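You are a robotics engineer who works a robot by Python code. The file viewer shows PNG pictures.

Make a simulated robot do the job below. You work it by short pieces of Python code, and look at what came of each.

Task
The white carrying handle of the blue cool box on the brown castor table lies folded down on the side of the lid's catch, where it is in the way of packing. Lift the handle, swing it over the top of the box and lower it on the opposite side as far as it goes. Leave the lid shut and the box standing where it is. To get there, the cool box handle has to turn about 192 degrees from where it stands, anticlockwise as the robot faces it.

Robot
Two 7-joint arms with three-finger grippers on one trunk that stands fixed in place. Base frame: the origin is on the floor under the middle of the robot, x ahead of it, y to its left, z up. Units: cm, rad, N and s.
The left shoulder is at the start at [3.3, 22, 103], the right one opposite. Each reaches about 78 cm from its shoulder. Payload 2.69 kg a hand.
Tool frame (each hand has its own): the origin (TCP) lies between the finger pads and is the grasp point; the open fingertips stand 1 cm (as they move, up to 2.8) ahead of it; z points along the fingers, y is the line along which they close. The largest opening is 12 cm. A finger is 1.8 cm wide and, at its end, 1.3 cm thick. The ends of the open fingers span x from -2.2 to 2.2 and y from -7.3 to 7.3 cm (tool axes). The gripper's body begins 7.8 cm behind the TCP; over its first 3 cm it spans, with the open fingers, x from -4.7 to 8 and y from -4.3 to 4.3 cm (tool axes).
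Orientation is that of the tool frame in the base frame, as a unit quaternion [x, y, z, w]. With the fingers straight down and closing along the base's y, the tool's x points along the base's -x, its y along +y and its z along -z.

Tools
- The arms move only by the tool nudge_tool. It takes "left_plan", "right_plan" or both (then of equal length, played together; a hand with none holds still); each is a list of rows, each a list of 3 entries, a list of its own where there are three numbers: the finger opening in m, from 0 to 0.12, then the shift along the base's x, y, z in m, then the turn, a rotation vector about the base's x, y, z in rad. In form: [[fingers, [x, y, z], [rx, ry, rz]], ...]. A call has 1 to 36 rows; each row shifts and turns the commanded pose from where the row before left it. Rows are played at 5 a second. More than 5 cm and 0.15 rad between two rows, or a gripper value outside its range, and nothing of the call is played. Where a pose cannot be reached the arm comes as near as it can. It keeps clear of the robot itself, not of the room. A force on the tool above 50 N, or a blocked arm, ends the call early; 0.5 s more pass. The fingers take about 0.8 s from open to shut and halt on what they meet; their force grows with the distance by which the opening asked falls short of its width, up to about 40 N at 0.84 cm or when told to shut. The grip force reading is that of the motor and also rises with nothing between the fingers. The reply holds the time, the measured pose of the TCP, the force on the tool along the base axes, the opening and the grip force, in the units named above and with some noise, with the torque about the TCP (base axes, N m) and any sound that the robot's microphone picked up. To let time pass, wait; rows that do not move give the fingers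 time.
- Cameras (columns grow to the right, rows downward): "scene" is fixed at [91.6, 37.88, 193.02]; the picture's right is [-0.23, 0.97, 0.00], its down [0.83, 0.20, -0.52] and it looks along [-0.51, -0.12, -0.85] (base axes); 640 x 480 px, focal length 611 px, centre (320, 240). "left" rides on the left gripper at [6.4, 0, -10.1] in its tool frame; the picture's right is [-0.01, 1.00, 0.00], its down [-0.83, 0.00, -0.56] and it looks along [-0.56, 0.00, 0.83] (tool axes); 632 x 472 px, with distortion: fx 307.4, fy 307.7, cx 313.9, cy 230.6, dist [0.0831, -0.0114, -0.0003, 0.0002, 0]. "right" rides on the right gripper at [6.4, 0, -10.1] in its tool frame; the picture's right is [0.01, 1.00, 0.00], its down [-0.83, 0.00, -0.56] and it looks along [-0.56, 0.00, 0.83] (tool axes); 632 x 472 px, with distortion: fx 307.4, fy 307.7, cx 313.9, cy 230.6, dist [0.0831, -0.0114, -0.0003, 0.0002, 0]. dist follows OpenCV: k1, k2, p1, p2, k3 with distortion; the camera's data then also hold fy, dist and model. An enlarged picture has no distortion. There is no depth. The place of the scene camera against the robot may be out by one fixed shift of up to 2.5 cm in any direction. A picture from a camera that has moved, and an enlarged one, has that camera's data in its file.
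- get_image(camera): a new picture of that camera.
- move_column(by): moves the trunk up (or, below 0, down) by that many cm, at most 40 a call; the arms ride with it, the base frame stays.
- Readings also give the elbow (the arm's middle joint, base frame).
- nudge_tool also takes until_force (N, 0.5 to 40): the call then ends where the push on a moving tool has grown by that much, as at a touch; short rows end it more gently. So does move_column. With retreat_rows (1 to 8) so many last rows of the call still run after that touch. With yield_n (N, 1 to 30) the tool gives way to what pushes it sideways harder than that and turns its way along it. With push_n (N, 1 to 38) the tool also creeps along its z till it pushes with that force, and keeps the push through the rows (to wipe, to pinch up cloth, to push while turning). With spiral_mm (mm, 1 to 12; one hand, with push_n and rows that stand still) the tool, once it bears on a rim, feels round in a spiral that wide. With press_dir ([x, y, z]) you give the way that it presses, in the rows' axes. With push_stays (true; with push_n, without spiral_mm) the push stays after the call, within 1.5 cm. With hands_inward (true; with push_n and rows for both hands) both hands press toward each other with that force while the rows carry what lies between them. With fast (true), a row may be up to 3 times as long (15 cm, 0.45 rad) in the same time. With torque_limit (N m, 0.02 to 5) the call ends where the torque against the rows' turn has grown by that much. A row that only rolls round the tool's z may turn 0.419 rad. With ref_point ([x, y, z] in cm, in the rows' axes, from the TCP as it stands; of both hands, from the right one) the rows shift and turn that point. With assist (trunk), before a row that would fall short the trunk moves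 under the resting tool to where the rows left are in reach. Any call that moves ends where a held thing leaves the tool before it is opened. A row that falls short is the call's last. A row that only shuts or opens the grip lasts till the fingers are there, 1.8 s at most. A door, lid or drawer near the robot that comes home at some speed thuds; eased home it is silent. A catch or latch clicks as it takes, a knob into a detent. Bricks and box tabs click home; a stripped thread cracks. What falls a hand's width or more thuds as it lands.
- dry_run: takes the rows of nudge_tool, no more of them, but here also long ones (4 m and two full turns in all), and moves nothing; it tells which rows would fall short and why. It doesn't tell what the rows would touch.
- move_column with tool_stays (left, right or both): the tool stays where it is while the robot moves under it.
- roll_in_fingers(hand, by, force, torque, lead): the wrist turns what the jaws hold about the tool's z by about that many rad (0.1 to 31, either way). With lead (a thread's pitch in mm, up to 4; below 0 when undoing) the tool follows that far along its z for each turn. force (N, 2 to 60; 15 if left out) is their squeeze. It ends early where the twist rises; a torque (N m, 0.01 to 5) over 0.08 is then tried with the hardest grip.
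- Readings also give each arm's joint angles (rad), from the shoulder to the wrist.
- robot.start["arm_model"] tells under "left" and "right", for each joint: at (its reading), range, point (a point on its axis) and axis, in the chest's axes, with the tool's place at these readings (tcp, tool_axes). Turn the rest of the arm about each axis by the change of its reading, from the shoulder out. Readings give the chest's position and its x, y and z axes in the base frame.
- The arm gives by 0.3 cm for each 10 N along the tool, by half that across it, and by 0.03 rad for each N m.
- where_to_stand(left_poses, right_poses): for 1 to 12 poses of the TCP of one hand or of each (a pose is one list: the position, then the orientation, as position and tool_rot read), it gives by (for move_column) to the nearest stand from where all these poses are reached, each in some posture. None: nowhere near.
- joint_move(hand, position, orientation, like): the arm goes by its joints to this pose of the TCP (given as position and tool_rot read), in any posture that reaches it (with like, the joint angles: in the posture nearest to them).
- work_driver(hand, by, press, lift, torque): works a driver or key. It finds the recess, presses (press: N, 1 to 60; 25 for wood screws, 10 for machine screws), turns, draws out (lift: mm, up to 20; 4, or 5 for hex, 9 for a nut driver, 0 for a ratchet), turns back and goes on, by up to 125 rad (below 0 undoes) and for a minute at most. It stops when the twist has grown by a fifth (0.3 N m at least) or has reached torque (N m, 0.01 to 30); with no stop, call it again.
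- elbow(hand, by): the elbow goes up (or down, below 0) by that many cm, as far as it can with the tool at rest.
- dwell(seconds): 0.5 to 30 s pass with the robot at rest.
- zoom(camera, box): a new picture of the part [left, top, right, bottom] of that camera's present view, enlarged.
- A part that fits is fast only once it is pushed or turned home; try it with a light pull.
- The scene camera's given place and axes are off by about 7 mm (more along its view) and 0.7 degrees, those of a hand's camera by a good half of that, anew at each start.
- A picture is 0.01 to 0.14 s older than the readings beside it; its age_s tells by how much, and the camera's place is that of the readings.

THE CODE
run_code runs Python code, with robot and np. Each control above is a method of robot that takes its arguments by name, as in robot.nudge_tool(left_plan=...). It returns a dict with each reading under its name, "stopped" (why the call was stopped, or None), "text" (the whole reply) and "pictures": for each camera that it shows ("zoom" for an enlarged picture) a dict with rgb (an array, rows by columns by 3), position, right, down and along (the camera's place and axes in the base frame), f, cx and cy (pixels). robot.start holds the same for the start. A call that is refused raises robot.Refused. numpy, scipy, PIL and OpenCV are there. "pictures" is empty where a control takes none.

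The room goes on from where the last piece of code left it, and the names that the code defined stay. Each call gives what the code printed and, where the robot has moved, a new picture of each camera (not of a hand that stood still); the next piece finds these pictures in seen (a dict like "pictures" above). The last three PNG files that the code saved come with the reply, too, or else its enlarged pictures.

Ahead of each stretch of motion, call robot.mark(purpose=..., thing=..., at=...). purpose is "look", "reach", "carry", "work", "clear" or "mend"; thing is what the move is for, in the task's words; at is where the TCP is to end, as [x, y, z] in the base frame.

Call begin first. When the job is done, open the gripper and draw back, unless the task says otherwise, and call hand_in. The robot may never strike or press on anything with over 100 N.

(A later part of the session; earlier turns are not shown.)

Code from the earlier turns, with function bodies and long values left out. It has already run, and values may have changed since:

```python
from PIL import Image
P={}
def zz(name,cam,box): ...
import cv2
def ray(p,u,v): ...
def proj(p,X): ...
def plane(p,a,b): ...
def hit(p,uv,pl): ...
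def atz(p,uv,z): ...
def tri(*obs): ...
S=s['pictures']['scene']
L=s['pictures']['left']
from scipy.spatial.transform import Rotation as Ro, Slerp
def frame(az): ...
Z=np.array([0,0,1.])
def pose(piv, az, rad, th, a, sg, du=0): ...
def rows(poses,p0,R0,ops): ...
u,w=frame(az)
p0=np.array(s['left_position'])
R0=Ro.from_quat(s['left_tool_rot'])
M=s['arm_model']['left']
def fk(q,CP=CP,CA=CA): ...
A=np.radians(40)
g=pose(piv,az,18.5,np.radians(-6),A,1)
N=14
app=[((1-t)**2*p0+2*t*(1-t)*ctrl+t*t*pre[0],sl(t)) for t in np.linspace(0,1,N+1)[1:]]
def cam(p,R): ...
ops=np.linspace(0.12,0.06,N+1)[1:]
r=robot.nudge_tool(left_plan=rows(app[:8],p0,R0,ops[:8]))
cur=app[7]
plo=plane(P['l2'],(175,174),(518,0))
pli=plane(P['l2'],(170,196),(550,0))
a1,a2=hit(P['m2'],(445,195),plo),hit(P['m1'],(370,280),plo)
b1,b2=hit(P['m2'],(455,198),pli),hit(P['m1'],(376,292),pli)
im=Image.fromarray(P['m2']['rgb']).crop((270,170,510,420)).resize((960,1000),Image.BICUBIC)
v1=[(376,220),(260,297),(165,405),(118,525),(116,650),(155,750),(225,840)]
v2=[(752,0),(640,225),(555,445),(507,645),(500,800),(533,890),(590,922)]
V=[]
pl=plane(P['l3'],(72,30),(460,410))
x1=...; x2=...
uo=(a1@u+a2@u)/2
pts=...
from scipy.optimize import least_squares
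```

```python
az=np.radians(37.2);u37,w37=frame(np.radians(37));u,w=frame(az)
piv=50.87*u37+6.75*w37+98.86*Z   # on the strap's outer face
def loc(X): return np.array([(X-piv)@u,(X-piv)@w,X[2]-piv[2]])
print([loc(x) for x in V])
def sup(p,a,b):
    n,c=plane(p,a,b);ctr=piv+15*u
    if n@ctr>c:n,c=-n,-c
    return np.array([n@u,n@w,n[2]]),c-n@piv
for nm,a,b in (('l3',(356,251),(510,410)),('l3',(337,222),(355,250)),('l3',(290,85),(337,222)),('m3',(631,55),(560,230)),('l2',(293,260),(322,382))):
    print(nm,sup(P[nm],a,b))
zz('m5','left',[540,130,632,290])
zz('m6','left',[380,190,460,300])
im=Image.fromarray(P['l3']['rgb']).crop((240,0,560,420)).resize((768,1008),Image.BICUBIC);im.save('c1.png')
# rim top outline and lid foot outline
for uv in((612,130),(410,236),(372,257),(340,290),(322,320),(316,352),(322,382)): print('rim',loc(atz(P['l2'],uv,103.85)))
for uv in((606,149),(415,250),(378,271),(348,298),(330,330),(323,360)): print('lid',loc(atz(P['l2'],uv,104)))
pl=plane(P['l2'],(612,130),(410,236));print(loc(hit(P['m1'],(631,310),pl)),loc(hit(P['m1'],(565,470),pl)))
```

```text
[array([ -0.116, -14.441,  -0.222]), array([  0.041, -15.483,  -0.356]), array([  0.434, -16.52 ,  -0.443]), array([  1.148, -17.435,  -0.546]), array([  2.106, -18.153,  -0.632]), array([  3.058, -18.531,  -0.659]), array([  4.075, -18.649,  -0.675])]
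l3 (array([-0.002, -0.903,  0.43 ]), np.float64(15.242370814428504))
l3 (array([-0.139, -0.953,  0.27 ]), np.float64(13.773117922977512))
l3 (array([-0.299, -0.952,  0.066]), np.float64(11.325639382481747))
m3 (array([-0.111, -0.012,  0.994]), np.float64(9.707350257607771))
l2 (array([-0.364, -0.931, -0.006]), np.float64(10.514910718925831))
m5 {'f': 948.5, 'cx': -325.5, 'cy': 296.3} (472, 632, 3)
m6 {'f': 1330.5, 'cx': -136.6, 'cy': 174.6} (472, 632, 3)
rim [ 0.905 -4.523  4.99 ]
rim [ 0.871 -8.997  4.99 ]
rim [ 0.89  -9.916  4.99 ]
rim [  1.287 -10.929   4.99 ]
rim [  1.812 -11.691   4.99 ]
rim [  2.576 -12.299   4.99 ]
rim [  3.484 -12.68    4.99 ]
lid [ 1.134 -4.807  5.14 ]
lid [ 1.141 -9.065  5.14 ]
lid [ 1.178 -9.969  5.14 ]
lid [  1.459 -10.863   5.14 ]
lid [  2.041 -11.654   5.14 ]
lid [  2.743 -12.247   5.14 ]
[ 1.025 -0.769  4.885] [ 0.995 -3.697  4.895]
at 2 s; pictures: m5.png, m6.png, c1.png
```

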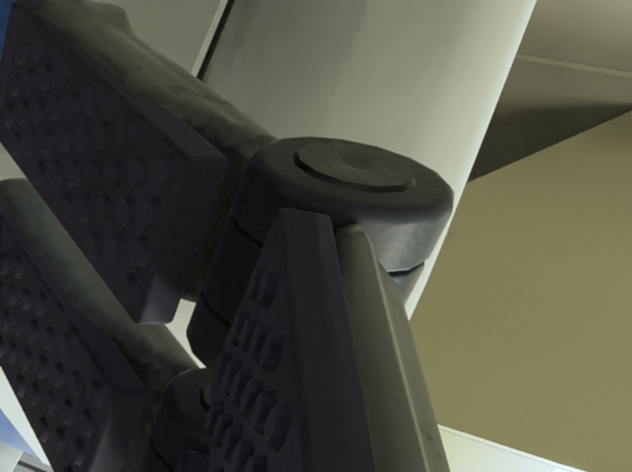

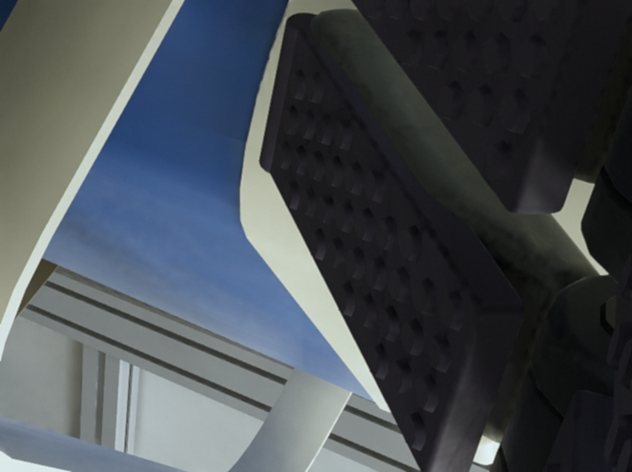

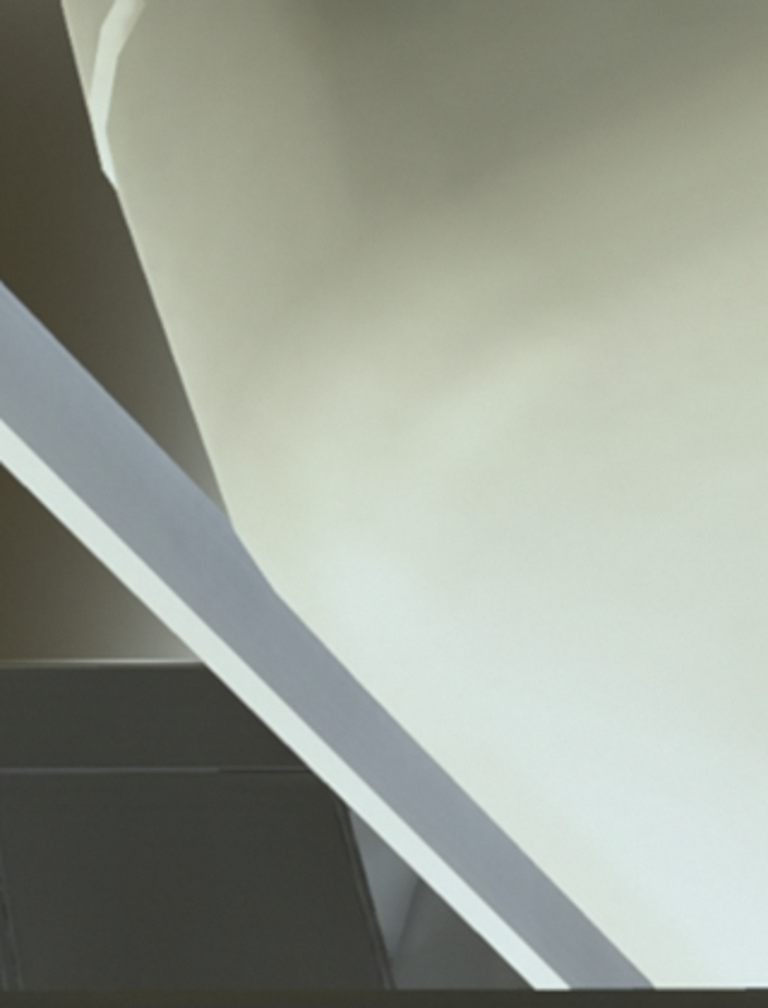

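```python
zz('f1','left',[130,150,250,290])
zz('f2','left',[390,120,510,310])
a=Image.fromarray(L['rgb']).crop((110,150,200,260)).resize((630,770),Image.BICUBIC)
b=Image.fromarray(L['rgb']).crop((435,135,525,255)).resize((630,840),Image.BICUBIC)
im=Image.new('RGB',(1260,840));im.paste(a,(0,0));im.paste(b,(630,0));im.save('c1.png')
```

```text
f1 {'f': 1046.6, 'cx': 728.5, 'cy': 271.5} (472, 632, 3)
f2 {'f': 775.2, 'cx': -18.4, 'cy': 274.3} (472, 632, 3)
at 2 s; pictures: f1.png, f2.png, c1.png
```

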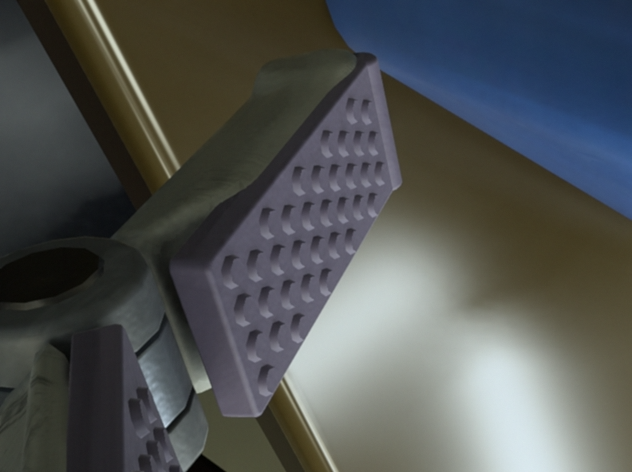

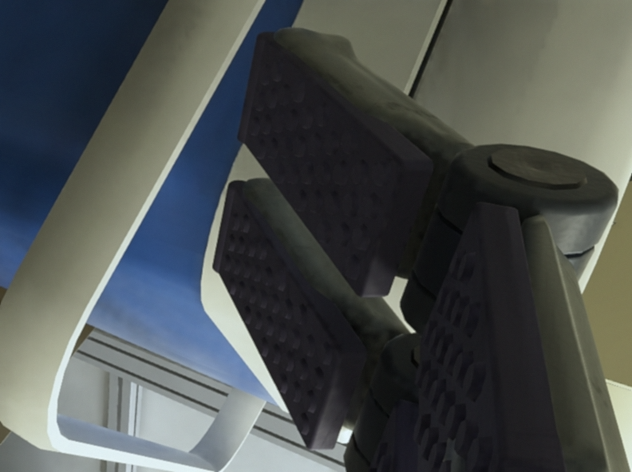

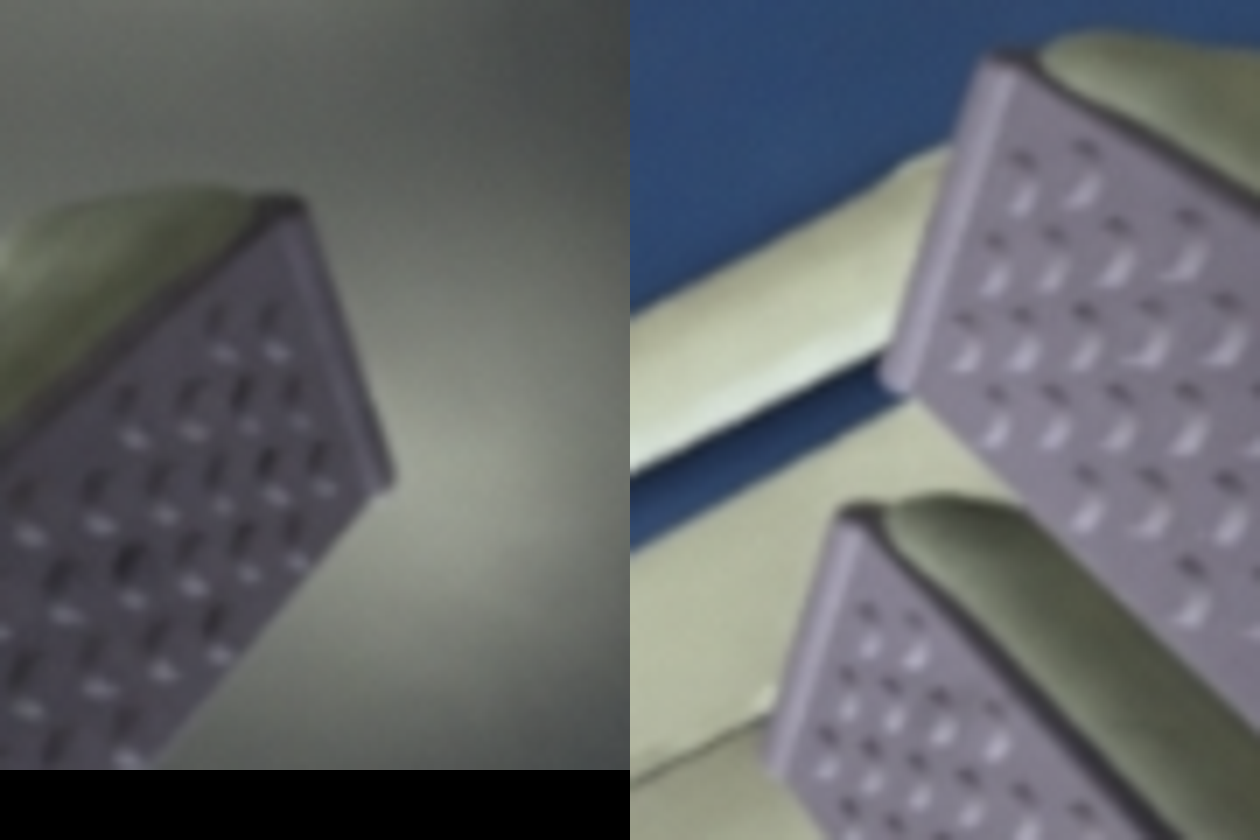

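```python
def fitpad(obs,p,R,op):
    m=R.as_matrix()
    def res(x):
        ox,oy,zt,h,c=x
        pts=[(h,-op/2),(-h,-op/2),(c+h,op/2),(c-h,op/2),(-c+h,op/2),(-c-h,op/2)]
        return np.concatenate([proj(pic,p+m@[ox+a,oy+b,zt])[0]-uv for (pic,uv),(a,b) in zip(obs,pts)])
    f=least_squares(res,[0,0,1,.9,1.3]);print(f.x,np.abs(f.fun).max());return f.x
o1=[(L,(110+302/7-.5,150+198/7-.5)),(L,(110+398/7-.5,150+485/7-.5))]+[(L,(435+(x-630)/7-.5,135+y/7-.5)) for x,y in((985,50),(878,385),(838,505),(762,765))]
fitpad(o1,p0,R0,12)
o2=[(P['f1'],(376,54)),(P['f1'],(402,186)),(P['f2'],(259,33)),(P['f2'],(237,140)),(P['f2'],(229,182)),(P['f2'],(213,267))]
fitpad(o2,np.array(r['left_position']),Ro.from_quat(r['left_tool_rot']),8.58)
for p,R,c in((p0,R0,L),(np.array(r['left_position']),Ro.from_quat(r['left_tool_rot']),P['m']),(np.array(r['left_position']),Ro.from_quat(r['left_tool_rot']),P['f1']),(np.array(r['left_position']),Ro.from_quat(r['left_tool_rot']),P['m1']),(np.array(r['left_position']),Ro.from_quat(r['left_tool_rot']),P['m2'])):
    print(R.inv().apply(c['position']-p),R.inv().apply(c['along']),c['position'])
```

```text
[ 0.698 -0.028  0.883  0.906  1.284] 1.0503535512726785
[ 0.553 -0.078  2.084  0.901  1.282] 1.6932172944686954
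[ 6.46  -0.007 -9.993] [-0.555 -0.001  0.832] [ 26.4   22.03 123.79]
[ 6.301 -0.082 -9.977] [-0.555 -0.001  0.832] [ 30.82  11.13 106.25]
[ 6.301 -0.082 -9.977] [-0.555 -0.001  0.832] [ 30.82  11.13 106.25]
[ 6.301 -0.082 -9.977] [-0.555 -0.001  0.832] [ 30.82  11.13 106.25]
[ 6.301 -0.082 -9.977] [-0.555 -0.001  0.832] [ 30.82  11.13 106.25]
at 2 s; pictures: none, as the robot has not moved
```

```python
def corr(pic,R,off):
    c=dict(pic);c['position']=np.array(pic['position'])+R.apply(off);return c
Rm=Ro.from_quat(r['left_tool_rot'])
C={k:corr(P[k],R0,[-.68,.03,.1]) for k in('l2','l3','l4')}
C.update({k:corr(P[k],Rm,[-.58,.06,.1]) for k in('m1','m2','m3','m4')})
V=[tri((C['l2'],(60+a[0]/4,130+a[1]/4)),(C['m2'],(270+b[0]/4,170+b[1]/4)))[0] for a,b in zip(v1,v2)]
plo=plane(C['l2'],(175,174),(518,0))
a1,a2=hit(C['m2'],(445,195),plo),hit(C['m1'],(370,280),plo);uo=(a1@u+a2@u)/2;print(a1@u,a2@u)
Q=np.array([hit(C['m1'],p,(u,uo)) for p in pts]);q=np.stack([Q@w,Q[:,2]],1)
f=least_squares(lambda c:np.linalg.norm(q-c[:2],axis=1)-c[2],[*q.mean(0),1.5]);print(f.x)
piv=uo*u+f.x[0]*w+f.x[1]*Z;print('piv',piv,[loc(x) for x in V])
RAD,DU=17.72,0.2
def hp(t): return pose(piv,az,RAD,np.radians(t),A,1,DU)
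g=hp(-6);print(g[0],g[1].as_quat())
zt=g[1].as_matrix()[:,2]
c0=cur[0];c1=c0+np.array([2.,0,-2.8]);c3=g[0];c2=g[0]-5*(0.7*u+0.3*zt)
sl=Slerp([0,1],Ro.concatenate([cur[1],g[1]]))
ts=[.09,.2,.32,.44,.56,.67,.77,.86,.93,.98,1]
rs=[.12,.28,.45,.62,.78,.91,.98,1,1,1,1]
app2=[((1-t)**3*c0+3*t*(1-t)**2*c1+3*t*t*(1-t)*c2+t**3*c3,sl(k)) for t,k in zip(ts,rs)]
ops2=[0.0858+(0.06-0.0858)*k for k in rs]
for p,R in app2: print(loc(p))
ps=app2+[hp(t) for t in np.linspace(-6,189,26)[1:]]
print(robot.dry_run(left_plan=rows(ps,*cur,0.06))['text'])
print(max(np.linalg.norm(x[2]) for x in rows(app2,*cur,ops2)))
```

```text
51.2932018685916 51.45797263163997
[ 6.231 98.85   1.386]
piv [37.155 36.025 98.85 ] [array([ -0.105, -14.441,  -0.218]), array([  0.054, -15.482,  -0.353]), array([  0.448, -16.518,  -0.443]), array([  1.162, -17.431,  -0.546]), array([  2.117, -18.149,  -0.631]), array([  3.066, -18.525,  -0.657]), array([  4.078, -18.642,  -0.672])]
[47.969 22.109 96.998] [0.104 0.675 0.729 0.053]
[ -9.317 -15.231   0.831]
[ -8.593 -15.719   0.099]
[ -7.646 -16.278  -0.547]
[ -6.547 -16.816  -1.046]
[ -5.31  -17.286  -1.414]
[ -4.065 -17.614  -1.646]
[ -2.851 -17.794  -1.78 ]
[ -1.697 -17.836  -1.844]
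[ -0.763 -17.775  -1.861]
[ -0.078 -17.676  -1.857]
[  0.2   -17.623  -1.852]
left hand would fall short: row 34, 35, 36 (row 34: joint 2 at its end (1 is at the shoulder); short by 1.0 cm and 0.052 rad; another posture of the arm reaches the last pose; with assist the robot looks for a place from which the rows are in reach)
0.12103757142329839
at 2 s; pictures: scene
```

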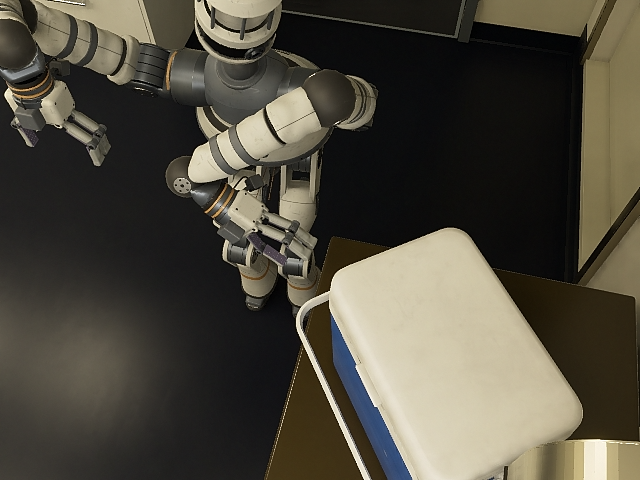

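```python
def setup(adeg):
    global A,RAD,DU,g,app2
    A=np.radians(adeg);k=3.93+1.2
    DU=4.1-k*np.cos(A);RAD=14.45+k*np.sin(A)
    g=hp(-6);zt=g[1].as_matrix()[:,2]
    c0=cur[0];c1=c0+np.array([2.,0,-2.8]);c3=g[0];c2=g[0]-5*(0.7*u+0.3*zt)
    sl=Slerp([0,1],Ro.concatenate([cur[1],g[1]]))
    app2=[((1-t)**3*c0+3*t*(1-t)**2*c1+3*t*t*(1-t)*c2+t**3*c3,sl(k)) for t,k in zip(ts,rs)]
for a in(42,44,46,48,50,53):
    setup(a)
    ps=app2+[hp(t) for t in np.linspace(-6,189,26)[1:]]
    print(a,robot.dry_run(left_plan=rows(ps,*cur,0.06))['text'][:200])
lo,hi=np.array(M['range']).T
def swivel(pts):
    sh,el,wr=pts[1],pts[3],pts[5];n=(wr-sh)/np.linalg.norm(wr-sh)
    up=Z-n*n[2];up/=np.linalg.norm(up);lf=np.cross(up,n);e=el-sh
    return np.arctan2(e@lf,e@up)
def ik(p,R,q0,sw):
    def res(q):
        a,b,pts=fk(q);d=(swivel(pts)-sw+np.pi)%(2*np.pi)-np.pi
        return np.r_[a-p,20*(Ro.from_matrix(b)*R.inv()).as_rotvec(),10*d]
    return least_squares(res,q0).x
setup(44)
for sw in(0,25,50,90):
    q=np.array(r['left_joint angles']);print('sw',sw,np.degrees(swivel(fk(q)[2])))
    for i,t in enumerate(np.linspace(-6,186,25)):
        q=ik(*hp(t),q,np.radians(sw))
        if i%3==0:print(round(t),q,round(min((q-lo).min(),(hi-q).min()),2),fk(q)[2][3],fk(q)[2][5])
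```

```text
42 left hand would fall short: row 34, 35, 36 (row 34: joint 2 at its end (1 is at the shoulder); short by 0.6 cm and 0.035 rad; another posture of the arm reaches the last pose; with assist the robot lo
44 left hand would fall short: row 35 (row 35: joint 2 at its end (1 is at the shoulder); short by 2.1 cm and 0.122 rad; another posture of the arm reaches the last pose; with assist the robot looks for 
46 left hand would fall short: row 7 (row 7: the arm would meet the robot's body; short by 0.7 cm and 0.017 rad; another posture of the arm reaches the last pose; with assist the robot looks for a place 
48 left hand would fall short: row 6, 7, 34 (row 6: the arm would meet the robot's body; short by 0.4 cm and 0.017 rad; another posture of the arm reaches the last pose; with assist the robot looks for a
50 left hand would fall short: row 6, 7, 34, 35, 36 (row 6: the arm would meet the robot's body; short by 1.0 cm and 0.07 rad; another posture of the arm reaches the last pose; with assist the robot look
53 left hand would fall short: row 6, 7, 34 (row 6: the arm would meet the robot's body; short by 1.5 cm and 0.087 rad; another posture of the arm reaches the last pose; with assist the robot looks for a
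sw 0 34.453201713172874
-6 [ 2.421 -0.424  0.236  1.339 -1.368 -1.837  0.802] -0.02 [ 27.468   9.4   113.924] [44.888  0.289 95.365]
18 [ 2.768 -0.314  0.354  1.436 -1.226 -1.674  0.897] 0.09 [ 22.988  12.079 122.4  ] [ 44.012   1.442 109.145]
42 [ 3.106 -0.144  0.365  1.586 -1.09  -1.465  0.971] -0.14 [ 15.912  16.826 128.999] [ 39.825   6.959 121.145]
66 [ 3.445 -0.004  0.203  1.761 -0.909 -1.173  0.964] -0.48 [  6.714  21.307 132.124] [ 33.048  15.888 129.29 ]
90 [ 3.729 -0.057 -0.208  1.936 -0.447 -0.774  0.642] -0.76 [ -1.556  20.906 131.878] [ 24.852  26.685 132.172]
114 [ 3.678 -0.243 -0.837  2.084  0.707 -0.721 -0.417] -0.71 [ -0.861  17.013 131.578] [ 16.653  37.482 129.286]
138 [ 3.483 -0.072 -1.311  2.177  1.259 -1.103 -0.96 ] -0.52 [  3.562  22.61  132.314] [  9.876  46.407 121.139]
162 [ 3.437  0.337 -1.49   2.196  1.432 -1.403 -1.183] -0.47 [  4.339  34.29  129.593] [  5.689  51.921 109.14 ]
186 [ 3.416  0.806 -1.505  2.135  1.516 -1.656 -1.295] -0.45 [  4.445  44.961 121.152] [ 4.814 53.072 95.363]
sw 25 34.453201713172874
-6 [ 2.316 -0.185  0.556  1.339 -1.699 -2.116  0.813] -0.11 [ 30.226  15.17  112.526] [44.888  0.289 95.365]
18 [ 2.632 -0.073  0.667  1.436 -1.533 -1.965  0.955] 0.04 [ 26.269  18.118 120.89 ] [ 44.013   1.442 109.144]
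42 [ 2.957  0.115  0.683  1.586 -1.382 -1.768  1.076] 0.01 [ 19.449  23.562 127.473] [ 39.825   6.959 121.144]
66 [ 3.331  0.299  0.515  1.761 -1.218 -1.477  1.137] -0.36 [  9.583  29.236 130.726] [ 33.048  15.887 129.289]
90 [ 3.755  0.287  0.057  1.936 -0.914 -1.011  1.012] -0.79 [ -1.924  30.085 130.67 ] [ 24.854  26.683 132.172]
114 [ 3.912  0.035 -0.568  2.083  0.017 -0.578  0.189] -0.95 [ -7.049  24.519 130.275] [ 16.656  37.483 129.29 ]
138 [ 3.829  0.065 -1.08   2.177  0.941 -0.746 -0.735] -0.86 [ -5.674  26.383 130.53 ] [  9.876  46.408 121.14 ]
162 [ 3.834  0.384 -1.405  2.196  1.219 -1.015 -1.08 ] -0.87 [ -5.552  35.487 127.43 ] [  5.689  51.922 109.14 ]
186 [ 3.95   0.802 -1.657  2.134  1.32  -1.267 -1.236] -0.98 [ -5.323  44.887 119.052] [ 4.814 53.072 95.363]
sw 50 34.453201713172874
-6 [ 2.144  0.01   0.893  1.339 -2.11  -2.38   0.695] -0.37 [ 32.06   20.072 108.595] [44.888  0.289 95.366]
18 [ 2.427  0.111  1.011  1.436 -1.879 -2.259  0.908] -0.25 [ 29.295  22.845 116.644] [ 44.012   1.442 109.145]
42 [ 2.725  0.309  1.052  1.586 -1.674 -2.089  1.091] -0.08 [ 23.618  28.502 123.179] [ 39.825   6.959 121.144]
66 [ 3.1    0.545  0.905  1.761 -1.478 -1.816  1.214] -0.13 [ 14.287  35.192 126.793] [ 33.048  15.886 129.289]
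90 [ 3.675  0.625  0.361  1.936 -1.222 -1.337  1.205] -0.71 [  0.904  38.227 127.273] [ 24.854  26.682 132.172]
114 [ 4.076  0.36  -0.355  2.083 -0.684 -0.71   0.807] -1.11 [ -9.895  33.167 126.608] [ 16.658  37.48  129.292]
138 [ 4.144  0.271 -0.904  2.177  0.304 -0.506 -0.179] -1.18 [-12.523  31.917 125.512] [  9.877  46.411 121.143]
162 [ 4.236  0.458 -1.345  2.195  0.86  -0.667 -0.809] -1.27 [-13.523  37.333 121.346] [  5.689  51.924 109.141]
186 [ 4.461  0.746 -1.783  2.134  1.052 -0.901 -1.069] -1.49 [-13.308  43.788 113.148] [ 4.815 53.074 95.363]
sw 90 34.453201713172874
-6 [ 1.761  0.163  1.495  1.339 -3.181 -2.602  0.045] -0.59 [32.302 23.94  99.005] [44.886  0.289 95.37 ]
18 [ 1.998  0.221  1.633  1.436 -2.789 -2.609  0.407] -0.6 [ 32.246  25.616 106.287] [ 44.011   1.443 109.148]
42 [ 2.227  0.392  1.744  1.586 -2.368 -2.553  0.789] -0.55 [ 29.658  30.548 112.707] [ 39.824   6.96  121.146]
66 [ 2.489  0.676  1.741  1.762 -1.957 -2.364  1.122] -0.36 [ 23.358  38.042 117.199] [ 33.048  15.887 129.289]
90 [ 3.094  1.023  1.237  1.936 -1.593 -1.92   1.3  ] -0.13 [ 10.563  45.464 118.987] [ 24.854  26.681 132.172]
114 [ 4.218  0.927 -0.046  2.083 -1.259 -1.231  1.226] -1.25 [ -6.44   45.356 117.665] [ 16.66   37.478 129.293]
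138 [ 4.636  0.678 -0.763  2.176 -0.91  -0.725  0.907] -1.67 [-15.566  41.788 113.278] [  9.881  46.409 121.149]
162 [ 4.911  0.602 -1.328  2.195 -0.438 -0.51   0.363] -1.94 [-18.784  40.751 106.511] [  5.691  51.929 109.146]
186 [ 5.19   0.592 -1.864  2.134  0.106 -0.531 -0.259] -2.22 [-18.862  40.475  98.747] [ 4.815 53.079 95.363]
at 2 s; pictures: scene
```

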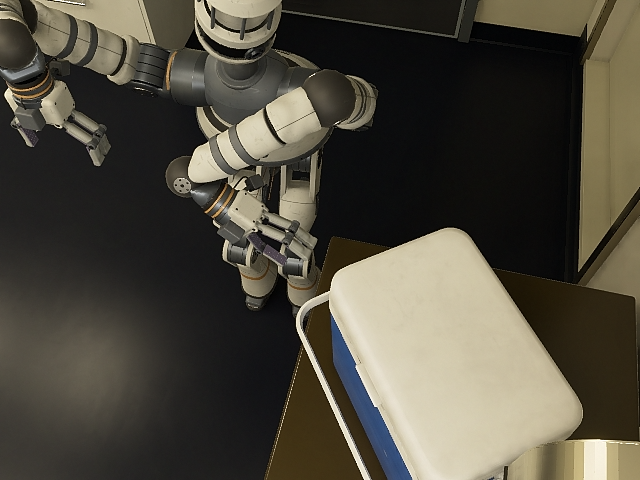

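```python
def fmap(CPo=np.zeros(3)):
    tt=np.linspace(-6,186,17);sws=np.arange(-60,200,10)
    G={}
    qs=np.array(r['left_joint angles'])
    for t in tt:
        p,R=hp(t);p=p-CPo
        qs=ik(p,R,qs,np.radians(20))
        for seq in(sws[sws>=20],sws[sws<20][::-1]):
            q=qs
            for sw in seq:
                q=ik(p,R,q,np.radians(sw));G[t,sw]=q
    print('    ',' '.join('%4d'%x for x in sws))
    for t in tt:
        o=[]
        for sw in sws:
            q=G[t,sw];m=np.minimum(q-lo,hi-q);o.append('%4.2f'%m.min() if m.min()>0 else '  j%d'%(m.argmin()+1))
        print('%4d'%t,' '.join(o))
    return G
setup(42);G=fmap()
for t,sw in((90,110),(114,130),(138,140),(162,140),(186,130),(186,140)):
    q=G[float(t),sw];print(t,sw,q,fk(q)[2][3])
```

```text
-60  -50  -40  -30  -20  -10    0   10   20   30   40   50   60   70   80   90  100  110  120  130  140  150  160  170  180  190
  -6   j2   j2   j2   j2   j2   j2   j2 0.08   j6   j6   j6   j6   j6   j6   j6   j6   j5   j5   j5   j5   j5   j5   j5   j5   j5   j5
   6   j2   j2   j2   j2   j2   j2 0.02 0.13 0.04   j6   j6   j6   j6   j6   j6   j6   j6   j5   j5   j5   j5   j5   j5   j5   j5   j5
  18   j2   j2   j2   j2   j2   j2 0.09 0.20 0.12   j6   j6   j6   j6   j6   j6   j6   j6   j5   j5   j5   j5   j5   j5   j5   j5   j5
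  30   j2   j2   j2   j2   j1   j1 0.01 0.06 0.12 0.09   j6   j6   j6   j6   j6   j6   j6   j6   j5   j5   j5   j5   j5   j5   j5   j5
  42   j2   j2   j1   j1   j1   j1   j1   j1   j1 0.04 0.06   j6   j6   j6   j6   j6   j6   j6   j6   j5   j5   j5   j5   j5   j5   j5
  54   j2   j1   j1   j1   j1   j1   j1   j1   j1   j1   j1 0.04   j6   j6   j6   j6   j6   j6   j6   j6   j5   j5   j5   j5   j5   j5
  66   j2   j1   j1   j1   j1   j1   j1   j1   j1   j1   j1   j1   j1   j6   j6   j6   j6   j6   j6   j6   j6   j5   j5   j5   j5   j5
  78   j1   j1   j1   j1   j1   j1   j1   j1   j1   j1   j1   j1   j1   j1   j6   j6   j6   j6   j6   j6   j6   j6   j5   j5   j5   j5
  90   j2   j1   j1   j1   j1   j1   j1   j1   j1   j1   j1   j1   j1   j1   j1   j1   j6   j6   j6   j6   j6   j6   j6   j6   j5   j5
 102   j2   j2   j1   j1   j1   j1   j1   j1   j1   j1   j1   j1   j1   j1   j1   j1   j1   j1   j6   j6   j6   j6   j6   j6   j6   j6
 114   j2   j2   j1   j1   j1   j1   j1   j1   j1   j1   j1   j1   j1   j1   j1   j1   j1   j1   j1   j1 0.01   j3   j3   j3   j3   j3
 126 0.13 0.09 0.00   j1   j1   j1   j1   j1   j1   j1   j1   j1   j1   j1   j1   j1   j1   j1   j1   j1   j1   j1   j1   j1   j1   j1
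 138   j6 0.13 0.08   j1   j1   j1   j1   j1   j1   j1   j1   j1   j1   j1   j1   j1   j1   j1   j1   j1   j1   j1   j1   j1   j1   j1
 150   j6   j6 0.12   j1   j1   j1   j1   j1   j1   j1   j1   j1   j1   j1   j1   j1   j1   j1   j1   j1   j1   j1   j1   j1   j1   j1
 162   j6   j6   j6 0.00   j1   j1   j1   j1   j1   j1   j1   j1   j1   j1   j1   j1   j1   j1   j1   j1   j1   j1   j1   j1   j1   j1
 174   j6   j6   j6 0.01   j1   j1   j1   j1   j1   j1   j1   j1   j1   j1   j1   j1   j1   j1   j1   j1   j1   j1   j1   j1   j1   j1
 186   j6   j6   j6   j6   j1   j1   j1   j1   j1   j1   j1   j1   j1   j1   j1   j1   j1   j1   j1   j1   j1   j1   j1   j1   j1   j1
90 110 [ 2.534  1.03   1.937  1.978 -1.825 -2.219  1.267] [ 16.616  45.595 114.198]
114 130 [ 3.36   1.473  1.186  2.123 -1.618 -1.842  1.336] [  5.013  50.713 108.38 ]
138 140 [ 5.663  1.148 -1.153  2.216 -1.484 -1.453  1.268] [-5.028 49.607 98.357]
162 140 [ 5.861  0.72  -1.478  2.235 -1.347 -1.13   1.089] [-10.373  43.307  88.513]
186 130 [ 5.837  0.41  -1.808  2.174 -1.008 -0.782  0.718] [-13.919  36.114  84.186]
186 140 [ 5.995  0.377 -1.777  2.174 -1.146 -0.922  0.818] [-11.07   35.283  81.391]
at 2 s; pictures: none, as the robot has not moved
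```

```python
AX=[np.array(a)/np.linalg.norm(a) for a in M['axis']];PT=np.array(M['point']);AT=np.array(M['at'])
def rot(a,t):
    K=np.array([[0,-a[2],a[1]],[a[2],0,-a[0]],[-a[1],a[0],0]]);return np.eye(3)+np.sin(t)*K+(1-np.cos(t))*K@K
def cr(a,b): return np.array([a[1]*b[2]-a[2]*b[1],a[2]*b[0]-a[0]*b[2],a[0]*b[1]-a[1]*b[0]])
def pk1(a,x,y):
    x=x-a*(a@x);y=y-a*(a@y);return np.arctan2(a@cr(x,y),x@y)
def dec(a,b,c,R):
    y=R@c;ab=a@b;al=(ab*(b@c)-a@y)/(ab*ab-1);be=(ab*(a@y)-b@c)/(ab*ab-1);n=cr(a,b)
    g2=max((1-al*al-be*be-2*al*be*ab)/(n@n),0);out=[]
    for sg in(1,-1):
        zv=al*a+be*b+sg*np.sqrt(g2)*n;t2=pk1(b,c,zv);t1=pk1(a,zv,y)
        t3=pk1(c,b,(rot(a,t1)@rot(b,t2)).T@R@b);out.append([t1,t2,t3])
    return out
T0=Ro.from_matrix(np.array(M['tool_axes']).T).as_matrix();WT=T0.T@(np.array(M['tcp'])-PT[5])
d4=np.linspace(lo[3],hi[3]+.3,400)-AT[3];W4=np.array([PT[3]+rot(AX[3],d)@(PT[5]-PT[3])-PT[1] for d in d4]);D4=np.linalg.norm(W4,axis=1)
mid=(lo+hi)/2
def allik(p,R,sws,CP=CP,CA=CA):
    pc=CA.T@(p-CP);Rc=CA.T@R.as_matrix();wv=pc-Rc@WT-PT[1];D=np.linalg.norm(wv)
    if D>D4.max():return np.zeros((0,7)),np.zeros(0)
    d=np.interp(-D,-D4,d4);R4=rot(AX[3],d);w0=PT[3]+R4@(PT[5]-PT[3])-PT[1]
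    n0=w0/np.linalg.norm(w0);e0=PT[3]-PT[1];e0=e0-n0*(n0@e0);e0/=np.linalg.norm(e0);B0=np.stack([n0,e0,cr(n0,e0)],1)
    n=wv/D;up=CA.T@Z;up=up-n*(n@up);up/=np.linalg.norm(up);lf=cr(up,n);out=[];so=[]
    for sw in sws:
        e=up*np.cos(sw)+lf*np.sin(sw);Rs=np.stack([n,e,cr(n,e)],1)@B0.T;Rw=(Rs@R4).T@Rc@T0.T
        bs=dec(*AX[4:],Rw)
        for a in dec(*AX[:3],Rs):
            for b in bs: out.append(np.r_[a,d,b]+AT);so.append(sw)
    return (np.array(out)-mid+np.pi)%(2*np.pi)-np.pi+mid,np.array(so)
def best(poses,CP=CP,CA=CA,step=.45,qstart=None,ds=3):
    sws=np.radians(np.arange(-180,180,ds));lay=[]
    for p,R in poses:
        Q,so=allik(p,R,sws,CP,CA)
        if not len(Q):return -9,None
        m=np.minimum(Q-lo,hi-Q).min(1);k=m>-.4
        if not lay and qstart is not None:k&=np.abs(Q-qstart).max(1)<1.2
        Q,m,so=Q[k],m[k],so[k]
        if not len(Q):return -9,None
        if lay:
            ok=np.abs(Q[:,None]-lay[-1][0][None]).max(2)<step;v=np.where(ok,lay[-1][1][None]+1e-3*lay[-1][4][None],-9);b=v.argmax(1);val=np.minimum(m,v.max(1))
        else:b=None;val=m
        lay.append((Q,val,b,so,m))
    i=(lay[-1][1]+1e-3*lay[-1][4]).argmax();v=lay[-1][1][i];path=[]
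    for Q,val,b,so,m in lay[::-1]:
        path.append(np.r_[Q[i],np.degrees(so[i]),m[i]]);i=b[i] if b is not None else None
    return v,np.array(path[::-1])
import time;t0=time.time()
tt=np.linspace(-6,186,25)
for a in(10,20,30,40,50):
    setup(a)
    for sg in(1,-1):
        ps=[pose(piv,az,RAD,np.radians(t),A,sg,DU) for t in tt]
        v,path=best(ps);print(a,sg,round(v,3))
        if v>-.1:print(path[::4])
print(time.time()-t0)
```

```text
10 1 -0.275
10 -1 -0.275
20 1 -9.0
20 -1 -0.399
30 1 -0.147
30 -1 -0.147
40 1 -0.017
[[  2.431  -0.296   0.41    1.453  -1.543  -1.928   0.87   12.      0.079]
 [  2.801  -0.033   0.645   1.585  -1.472  -1.823   1.044  21.      0.166]
 [  2.92    0.522   1.063   1.794  -1.635  -1.967   1.224  54.      0.041]
 [  2.908   1.067   1.473   2.019  -1.707  -2.015   1.328  96.     -0.008]
 [  2.35    1.663   2.227   2.201  -1.621  -1.752   1.349 138.      0.256]
 [  1.956   2.467   1.961   2.277  -1.081  -0.658   0.98  105.      0.098]
 [  1.888   2.548   1.277   2.213   0.506  -0.47   -0.635  81.      0.018]]
40 -1 -0.061
[[  2.431  -0.296   0.41    1.453   1.598   1.928   0.87   12.      0.079]
 [  2.801  -0.033   0.645   1.585   1.67    1.823   1.044  21.      0.166]
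 [  2.921   0.522   1.063   1.793   1.507   1.967   1.223  54.      0.041]
 [  2.909   1.067   1.472   2.019   1.434   2.015   1.328  96.     -0.008]
 [  2.35    1.663   2.227   2.201   1.521   1.752   1.348 138.      0.256]
 [  2.553   2.321   1.805   2.277   1.741   1.123   1.182 135.      0.236]
 [  2.193   2.627   1.275   2.213   2.916   0.428   0.036  99.     -0.061]]
50 1 -0.055
[[  2.312  -0.37    0.272   1.15   -1.423  -1.979   0.727   6.      0.028]
 [  2.769  -0.187   0.454   1.315  -1.233  -1.789   0.878   9.      0.198]
 [  2.921   0.435   0.994   1.558  -1.49   -1.963   1.115  51.      0.044]
 [  2.96    1.004   1.392   1.806  -1.572  -2.009   1.239  96.     -0.002]
 [  1.969   1.59    2.623   1.998  -1.507  -1.833   1.242 141.     -0.057]
 [  2.602   2.22    1.788   2.075  -1.229  -1.276   1.019 138.      0.345]
 [  1.85    2.437   1.292   2.01    0.375  -0.731  -0.481  78.      0.129]]
50 -1 -0.054
[[  2.312  -0.37    0.272   1.15    1.719   1.979   0.726   6.      0.028]
 [  2.769  -0.187   0.454   1.315   1.908   1.789   0.877   9.      0.198]
 [  2.921   0.435   0.994   1.558   1.651   1.963   1.114  51.      0.044]
 [  2.961   1.004   1.392   1.806   1.569   2.009   1.239  96.     -0.001]
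 [  1.97    1.59    2.621   1.998   1.634   1.833   1.242 141.     -0.056]
 [  2.602   2.22    1.788   2.075   1.913   1.276   1.019 138.      0.345]
 [  2.312   2.545   1.285   2.01    2.81    0.722   0.142 105.      0.02 ]]
7.130319118499756
at 2 s; pictures: none, as the robot has not moved
```

```python
def gp(t,a,ex=0,beta=0,back=1.2):
    a_=np.radians(a)
    if ex==0: du,rad=4.1-3.93*np.cos(a_),14.45+3.93*np.sin(a_)
    else: du,rad=ex,18.35
    p,R=pose(piv,az,rad,np.radians(t),a_,1,du)
    R=R*Ro.from_rotvec([np.radians(beta),0,0])   # beta>0: wrist leads
    return p-back*R.as_matrix()[:,2],R
print(gp(-6,45,0,20)[1].as_matrix()[:,2])
qn=np.array(r['left_joint angles'])
for ex in(0,5,10):
  for a in(35,45,55,65):
    o=[]
    for b0,b1 in((0,0),(20,20),(-20,-20),(20,-20),(20,0),(0,-20),(0,20)):
        ps=[gp(t,a,ex,b0+(b1-b0)*(t+6)/192) for t in tt]
        o.append(round(float(best(ps,qstart=qn,ds=4)[0]),2))
    print(ex,a,o)
```

```text
[ 0.108  0.957 -0.271]
0 35 [-0.06, -0.02, -0.12, -9.0, -0.06, -0.06, -0.05]
0 45 [-0.01, -0.32, -0.12, -0.07, 0.03, -0.34, 0.02]
0 55 [-0.05, 0.08, -0.12, -0.11, 0.03, -0.07, -0.01]
0 65 [-9.0, -9.0, -9.0, -9.0, -9.0, -9.0, -9.0]
5 35 [0.04, 0.12, -0.06, -0.05, -0.05, -0.06, 0.09]
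5 45 [-0.23, 0.14, -0.09, 0.03, 0.1, -0.16, -0.23]
5 55 [0.01, 0.11, -0.12, -0.13, -0.04, -0.01, 0.02]
5 65 [-9.0, -9.0, -9.0, -9.0, -9.0, -9.0, -9.0]
10 35 [0.14, -0.15, 0.04, 0.17, -0.18, -0.16, 0.19]
10 45 [0.09, 0.21, -0.08, -0.1, 0.18, 0.06, 0.13]
10 55 [-9.0, -9.0, -9.0, -9.0, -9.0, -9.0, -9.0]
10 65 [-9.0, -9.0, -9.0, -9.0, -9.0, -9.0, -9.0]
at 2 s; pictures: none, as the robot has not moved
```

```python
def approach(g,ts=ts,rs=rs):
    zt=g[1].as_matrix()[:,2]
    c0=cur[0];c1=c0+np.array([2.5,0,-1.5]);c3=g[0];c2=g[0]-6*(0.4*u+0.6*zt)
    sl=Slerp([0,1],Ro.concatenate([cur[1],g[1]]))
    return [((1-t)**3*c0+3*t*(1-t)**2*c1+3*t*t*(1-t)*c2+t**3*c3,sl(k)) for t,k in zip(ts,rs)]
def short(ps,st=None):
    t=robot.dry_run(left_plan=rows(ps,*(st or cur),0.03))['text']
    return 'OK' if t.startswith('every') else t.replace('left hand would fall short: ','').split('; another')[0].replace(' (1 is at the shoulder)','')[:150]
t0=time.time()
for ex,a in((0,42),(0,47),(0,52),(4,40),(4,48),(8,40),(8,48)):
    for b0,b1 in((0,0),(10,10),(20,20)):
        f=lambda t:gp(t,a,ex,b0+(b1-b0)*(t+6)/192)
        ps=approach(f(-6),[.3,.6,.85,1],[.4,.8,1,1])+[f(t) for t in np.linspace(-6,189,33)[1:]]
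        print(ex,a,b0,b1,short(ps))
print(time.time()-t0)
```

```text
0 42 0 0 row 34 (row 34: joint 2 at its end; short by 1.6 cm and 0.087 rad
0 42 10 10 row 33 (row 33: joint 2 at its end; short by 1.6 cm and 0.087 rad
0 42 20 20 OK
0 47 0 0 row 3 (row 3: the arm would meet the robot's body; short by 1.7 cm and 0.07 rad
0 47 10 10 OK
0 47 20 20 OK
0 52 0 0 row 2, 3, 4 (row 2: the arm would meet the robot's body; short by 0.4 cm and 0.035 rad
0 52 10 10 OK
0 52 20 20 OK
4 40 0 0 OK
4 40 10 10 OK
4 40 20 20 OK
4 48 0 0 row 3 (row 3: the arm would meet the robot's body; short by 1.7 cm and 0.07 rad
4 48 10 10 OK
4 48 20 20 OK
8 40 0 0 OK
8 40 10 10 OK
8 40 20 20 OK
8 48 0 0 OK
8 48 10 10 OK
8 48 20 20 OK
4.6982505321502686
at 2 s; pictures: scene
```

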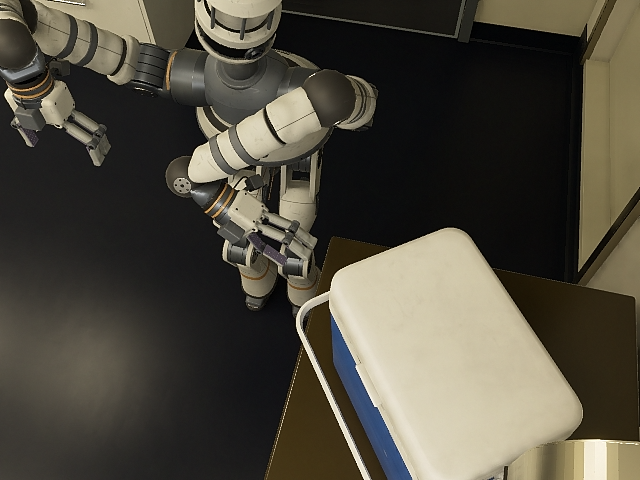

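```python
def gq(t,a,phi,beta,back):
    ph=np.radians(phi);du,rad=4.1-3.93*np.cos(ph),14.42+3.93*np.sin(ph)
    p,R=pose(piv,az,rad,np.radians(t),np.radians(a),1,du)
    R=R*Ro.from_rotvec([np.radians(beta),0,0])
    return p-back*R.as_matrix()[:,2],R
def liddist(X):
    q=np.stack([(X-piv)@u,np.abs((X-piv)@w),X[:,2]-piv[2]],1)
    dxy=np.hypot(np.maximum(5.1-q[:,0],0),np.maximum(q[:,1]-8.95,0))
    return np.hypot(np.maximum(dxy-2.1,0),np.maximum(q[:,2]-8.4,0))-1.8
def fpts(op):
    return np.array([[x,y,z] for z in(2.8,2,1,0) for x in np.linspace(-2.2,2.2,7) for y in(op/2,op/2+1.3)]+[[x,-y,2.8] for x in(-.9,0,.9) for y in(op/2,op/2+1.3)])
for a,phi,beta,back in((49,49,13,1.35),(48,65,12,1.35),(48,75,12,1.35),(48,75,8,1.35),(50,70,10,1.35),(52,70,10,1.35),(52,80,10,1.35),(46,75,10,1.35),(50,75,12,1.35)):
    f=lambda t:gq(t,a,phi,beta,back)
    cl=min(liddist(p+R.apply(fpts(2.4))).min() for p,R in map(f,np.arange(-6,190,3)))
    ps=approach(f(-6),[.3,.6,.85,1],[.4,.8,1,1])+[f(t) for t in np.linspace(-6,189,33)[1:]]
    print(a,phi,beta,round(cl,2),round(best([f(t) for t in np.linspace(-6,186,49)],qstart=qn,step=.6)[0],2),short(ps))
```

```text
49 49 13 0.73 0.06 OK
48 65 12 0.58 0.06 OK
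48 75 12 0.4 0.07 OK
48 75 8 0.56 0.04 OK
50 70 10 0.64 0.05 OK
52 70 10 0.71 0.03 OK
52 80 10 0.51 -0.02 OK
46 75 10 0.42 0.06 OK
50 75 12 0.46 0.07 OK
at 2 s; pictures: scene
```

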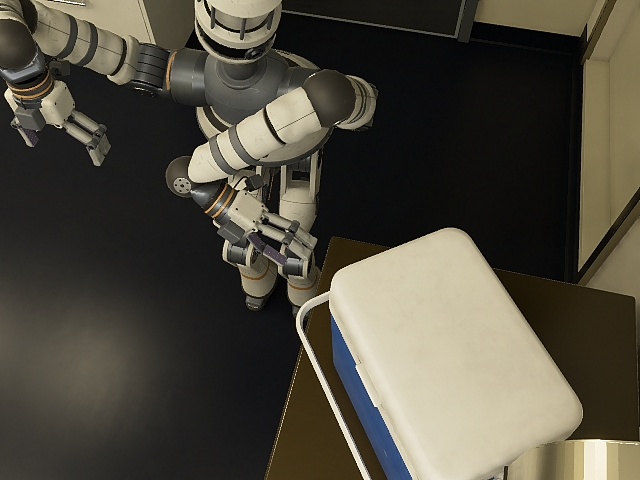

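```python
H=lambda t:gq(t,50,58,11,1.4)
g=H(-6)
ts=[.08,.17,.27,.37,.47,.57,.67,.76,.85,.92,.97,1]
rs=[.12,.28,.45,.62,.78,.91,.98,1,1,1,1,1]
app2=approach(g,ts,rs);ops2=[0.0858+(0.06-0.0858)*k for k in rs]
def strap(t):
    th=np.radians(t);rr=-w*np.cos(th)+Z*np.sin(th);tv=w*np.sin(th)+Z*np.cos(th)
    c=[(.17,x) for x in np.arange(0,14.4,.4)]+[(4.1-3.93*np.cos(p),14.42+3.93*np.sin(p)) for p in np.linspace(0,np.pi/2,16)]+[(x,18.35) for x in np.arange(4.4,35,.4)]
    return np.array([piv+a*u+b*rr+k*tv for a,b in c for k in(-1.2,-.4,.4,1.2)])
SP=strap(-6)
cl=[np.linalg.norm((p+R.apply(fpts(o*100)))[:,None]-SP[None],axis=2).min() for (p,R),o in zip(app2,ops2)];print(np.array(cl))
ok=short(app2+[H(t) for t in np.linspace(-6,189,25)[1:]]);print(ok)
if ok=='OK' and min(cl)>1.2:
    robot.mark(purpose='reach',thing='white carrying handle of the cool box',at=g[0].tolist())
    r=robot.nudge_tool(left_plan=rows(app2,*cur,ops2));print(r['text']);cur=app2[-1]
    zz('g1','left',[190,70,440,290])
```

```text
[5.708 5.226 4.613 4.019 3.486 2.999 2.525 2.114 1.797 1.659 1.61  1.632]
OK
clock: 4.9
left_position: [49.35, 21.78, 97.08]
left_tool_rot: [0.041, 0.744, 0.667, -0.01]
left_contact_force: [-0.4, -0.2, -1.1]
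left_ft_torque: [0.02, 0.0, 0.0]
left_opening: 6.19
left_gripper_force: 0.2
left_joint angles: [2.374, -0.297, 0.393, 1.122, -1.395, -1.941, 0.684]
left_elbow: [28.88, 12.59, 113.11]
right_position: [34.47, -22.05, 113.52]
right_tool_rot: [0.001, 1.0, 0.0, 0.001]
right_contact_force: [-0.8, -0.6, 0.2]
right_ft_torque: [0.01, 0.0, -0.03]
right_opening: 12.01
right_gripper_force: 0.0
right_joint angles: [2.962, 0.667, 1.171, 1.48, -0.784, -1.951, 0.799]
right_elbow: [16.36, -38.42, 123.98]
left joints allow a turn about the tool's z of: [3.665, -1.92]
trunk travel left (down, up): [-39.5, 4.3]
chest position: [1.53, 0.0, 103.64]
chest axes: [[0.9479, 0.0, -0.3184], [0.0, 1.0, 0.0], [0.3184, 0.0, 0.9479]]
g1 {'f': 671.5, 'cx': 313.7, 'cy': 343.1} (472, 632, 3)
at 5 s; pictures: scene, left, g1.png
```

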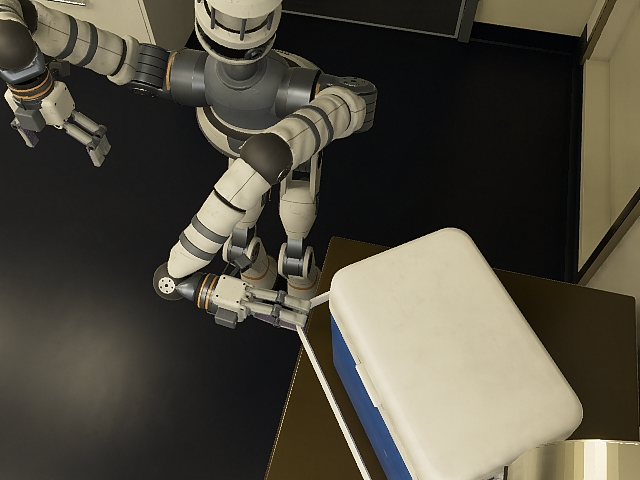

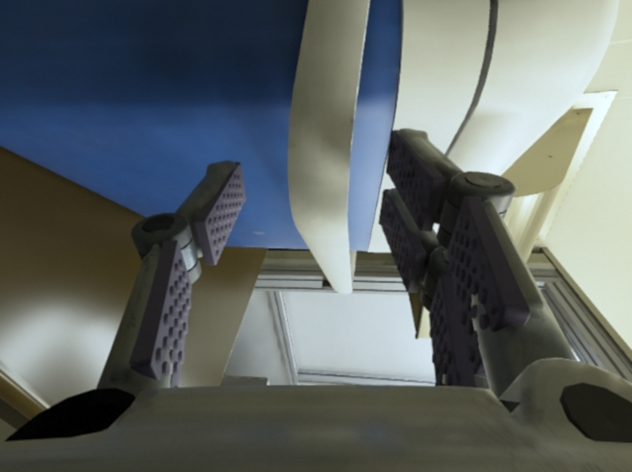

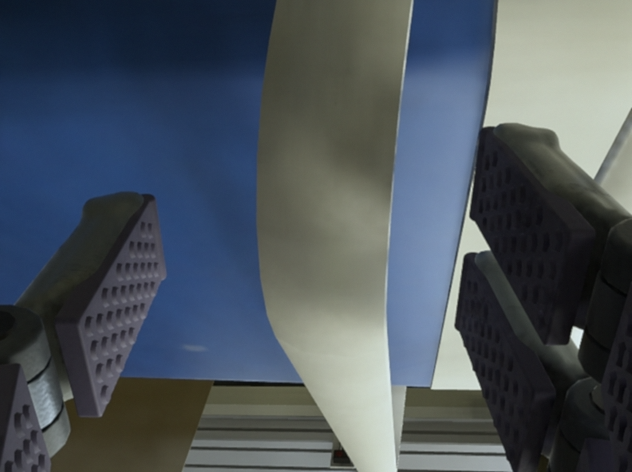

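```python
zz('g2','scene',[260,275,350,343])
c=corr(P['g1'],cur[1],[-.63,.05,.1])
im=P['g1']['rgb'].copy()
tv=w*np.sin(np.radians(-6))+Z*np.cos(np.radians(-6))
for X in V+[V[-1]+k*u for k in(3,6,12)]:
    for k in(0,-2.4):
        x,y=proj(c,X+k*tv)[0];cv2.circle(im,(int(x),int(y)),3,(255,0,0),-1)
for x in(-.9,.9):
    a,b=proj(c,cur[0]+cur[1].apply([x,-3.1,2.6]))[0];cv2.circle(im,(int(a),int(b)),3,(0,255,0),-1)
for x in(-2.2,-.4,.4,2.2):
    a,b=proj(c,cur[0]+cur[1].apply([x,3.1,2.6]))[0];cv2.circle(im,(int(a),int(b)),3,(0,255,0),-1)
Image.fromarray(im).save('c1.png')
zz('g3','left',[440,40,632,300])
print(short([H(t) for t in np.linspace(-6,189,37)[1:]]))
```

```text
g2 {'f': 4312.3, 'cx': 425.9, 'cy': -247.1} (480, 640, 3)
g3 {'f': 578.1, 'cx': 48.4, 'cy': 344.1} (472, 632, 3)
OK
at 5 s; pictures: scene, g2.png, c1.png, g3.png
```

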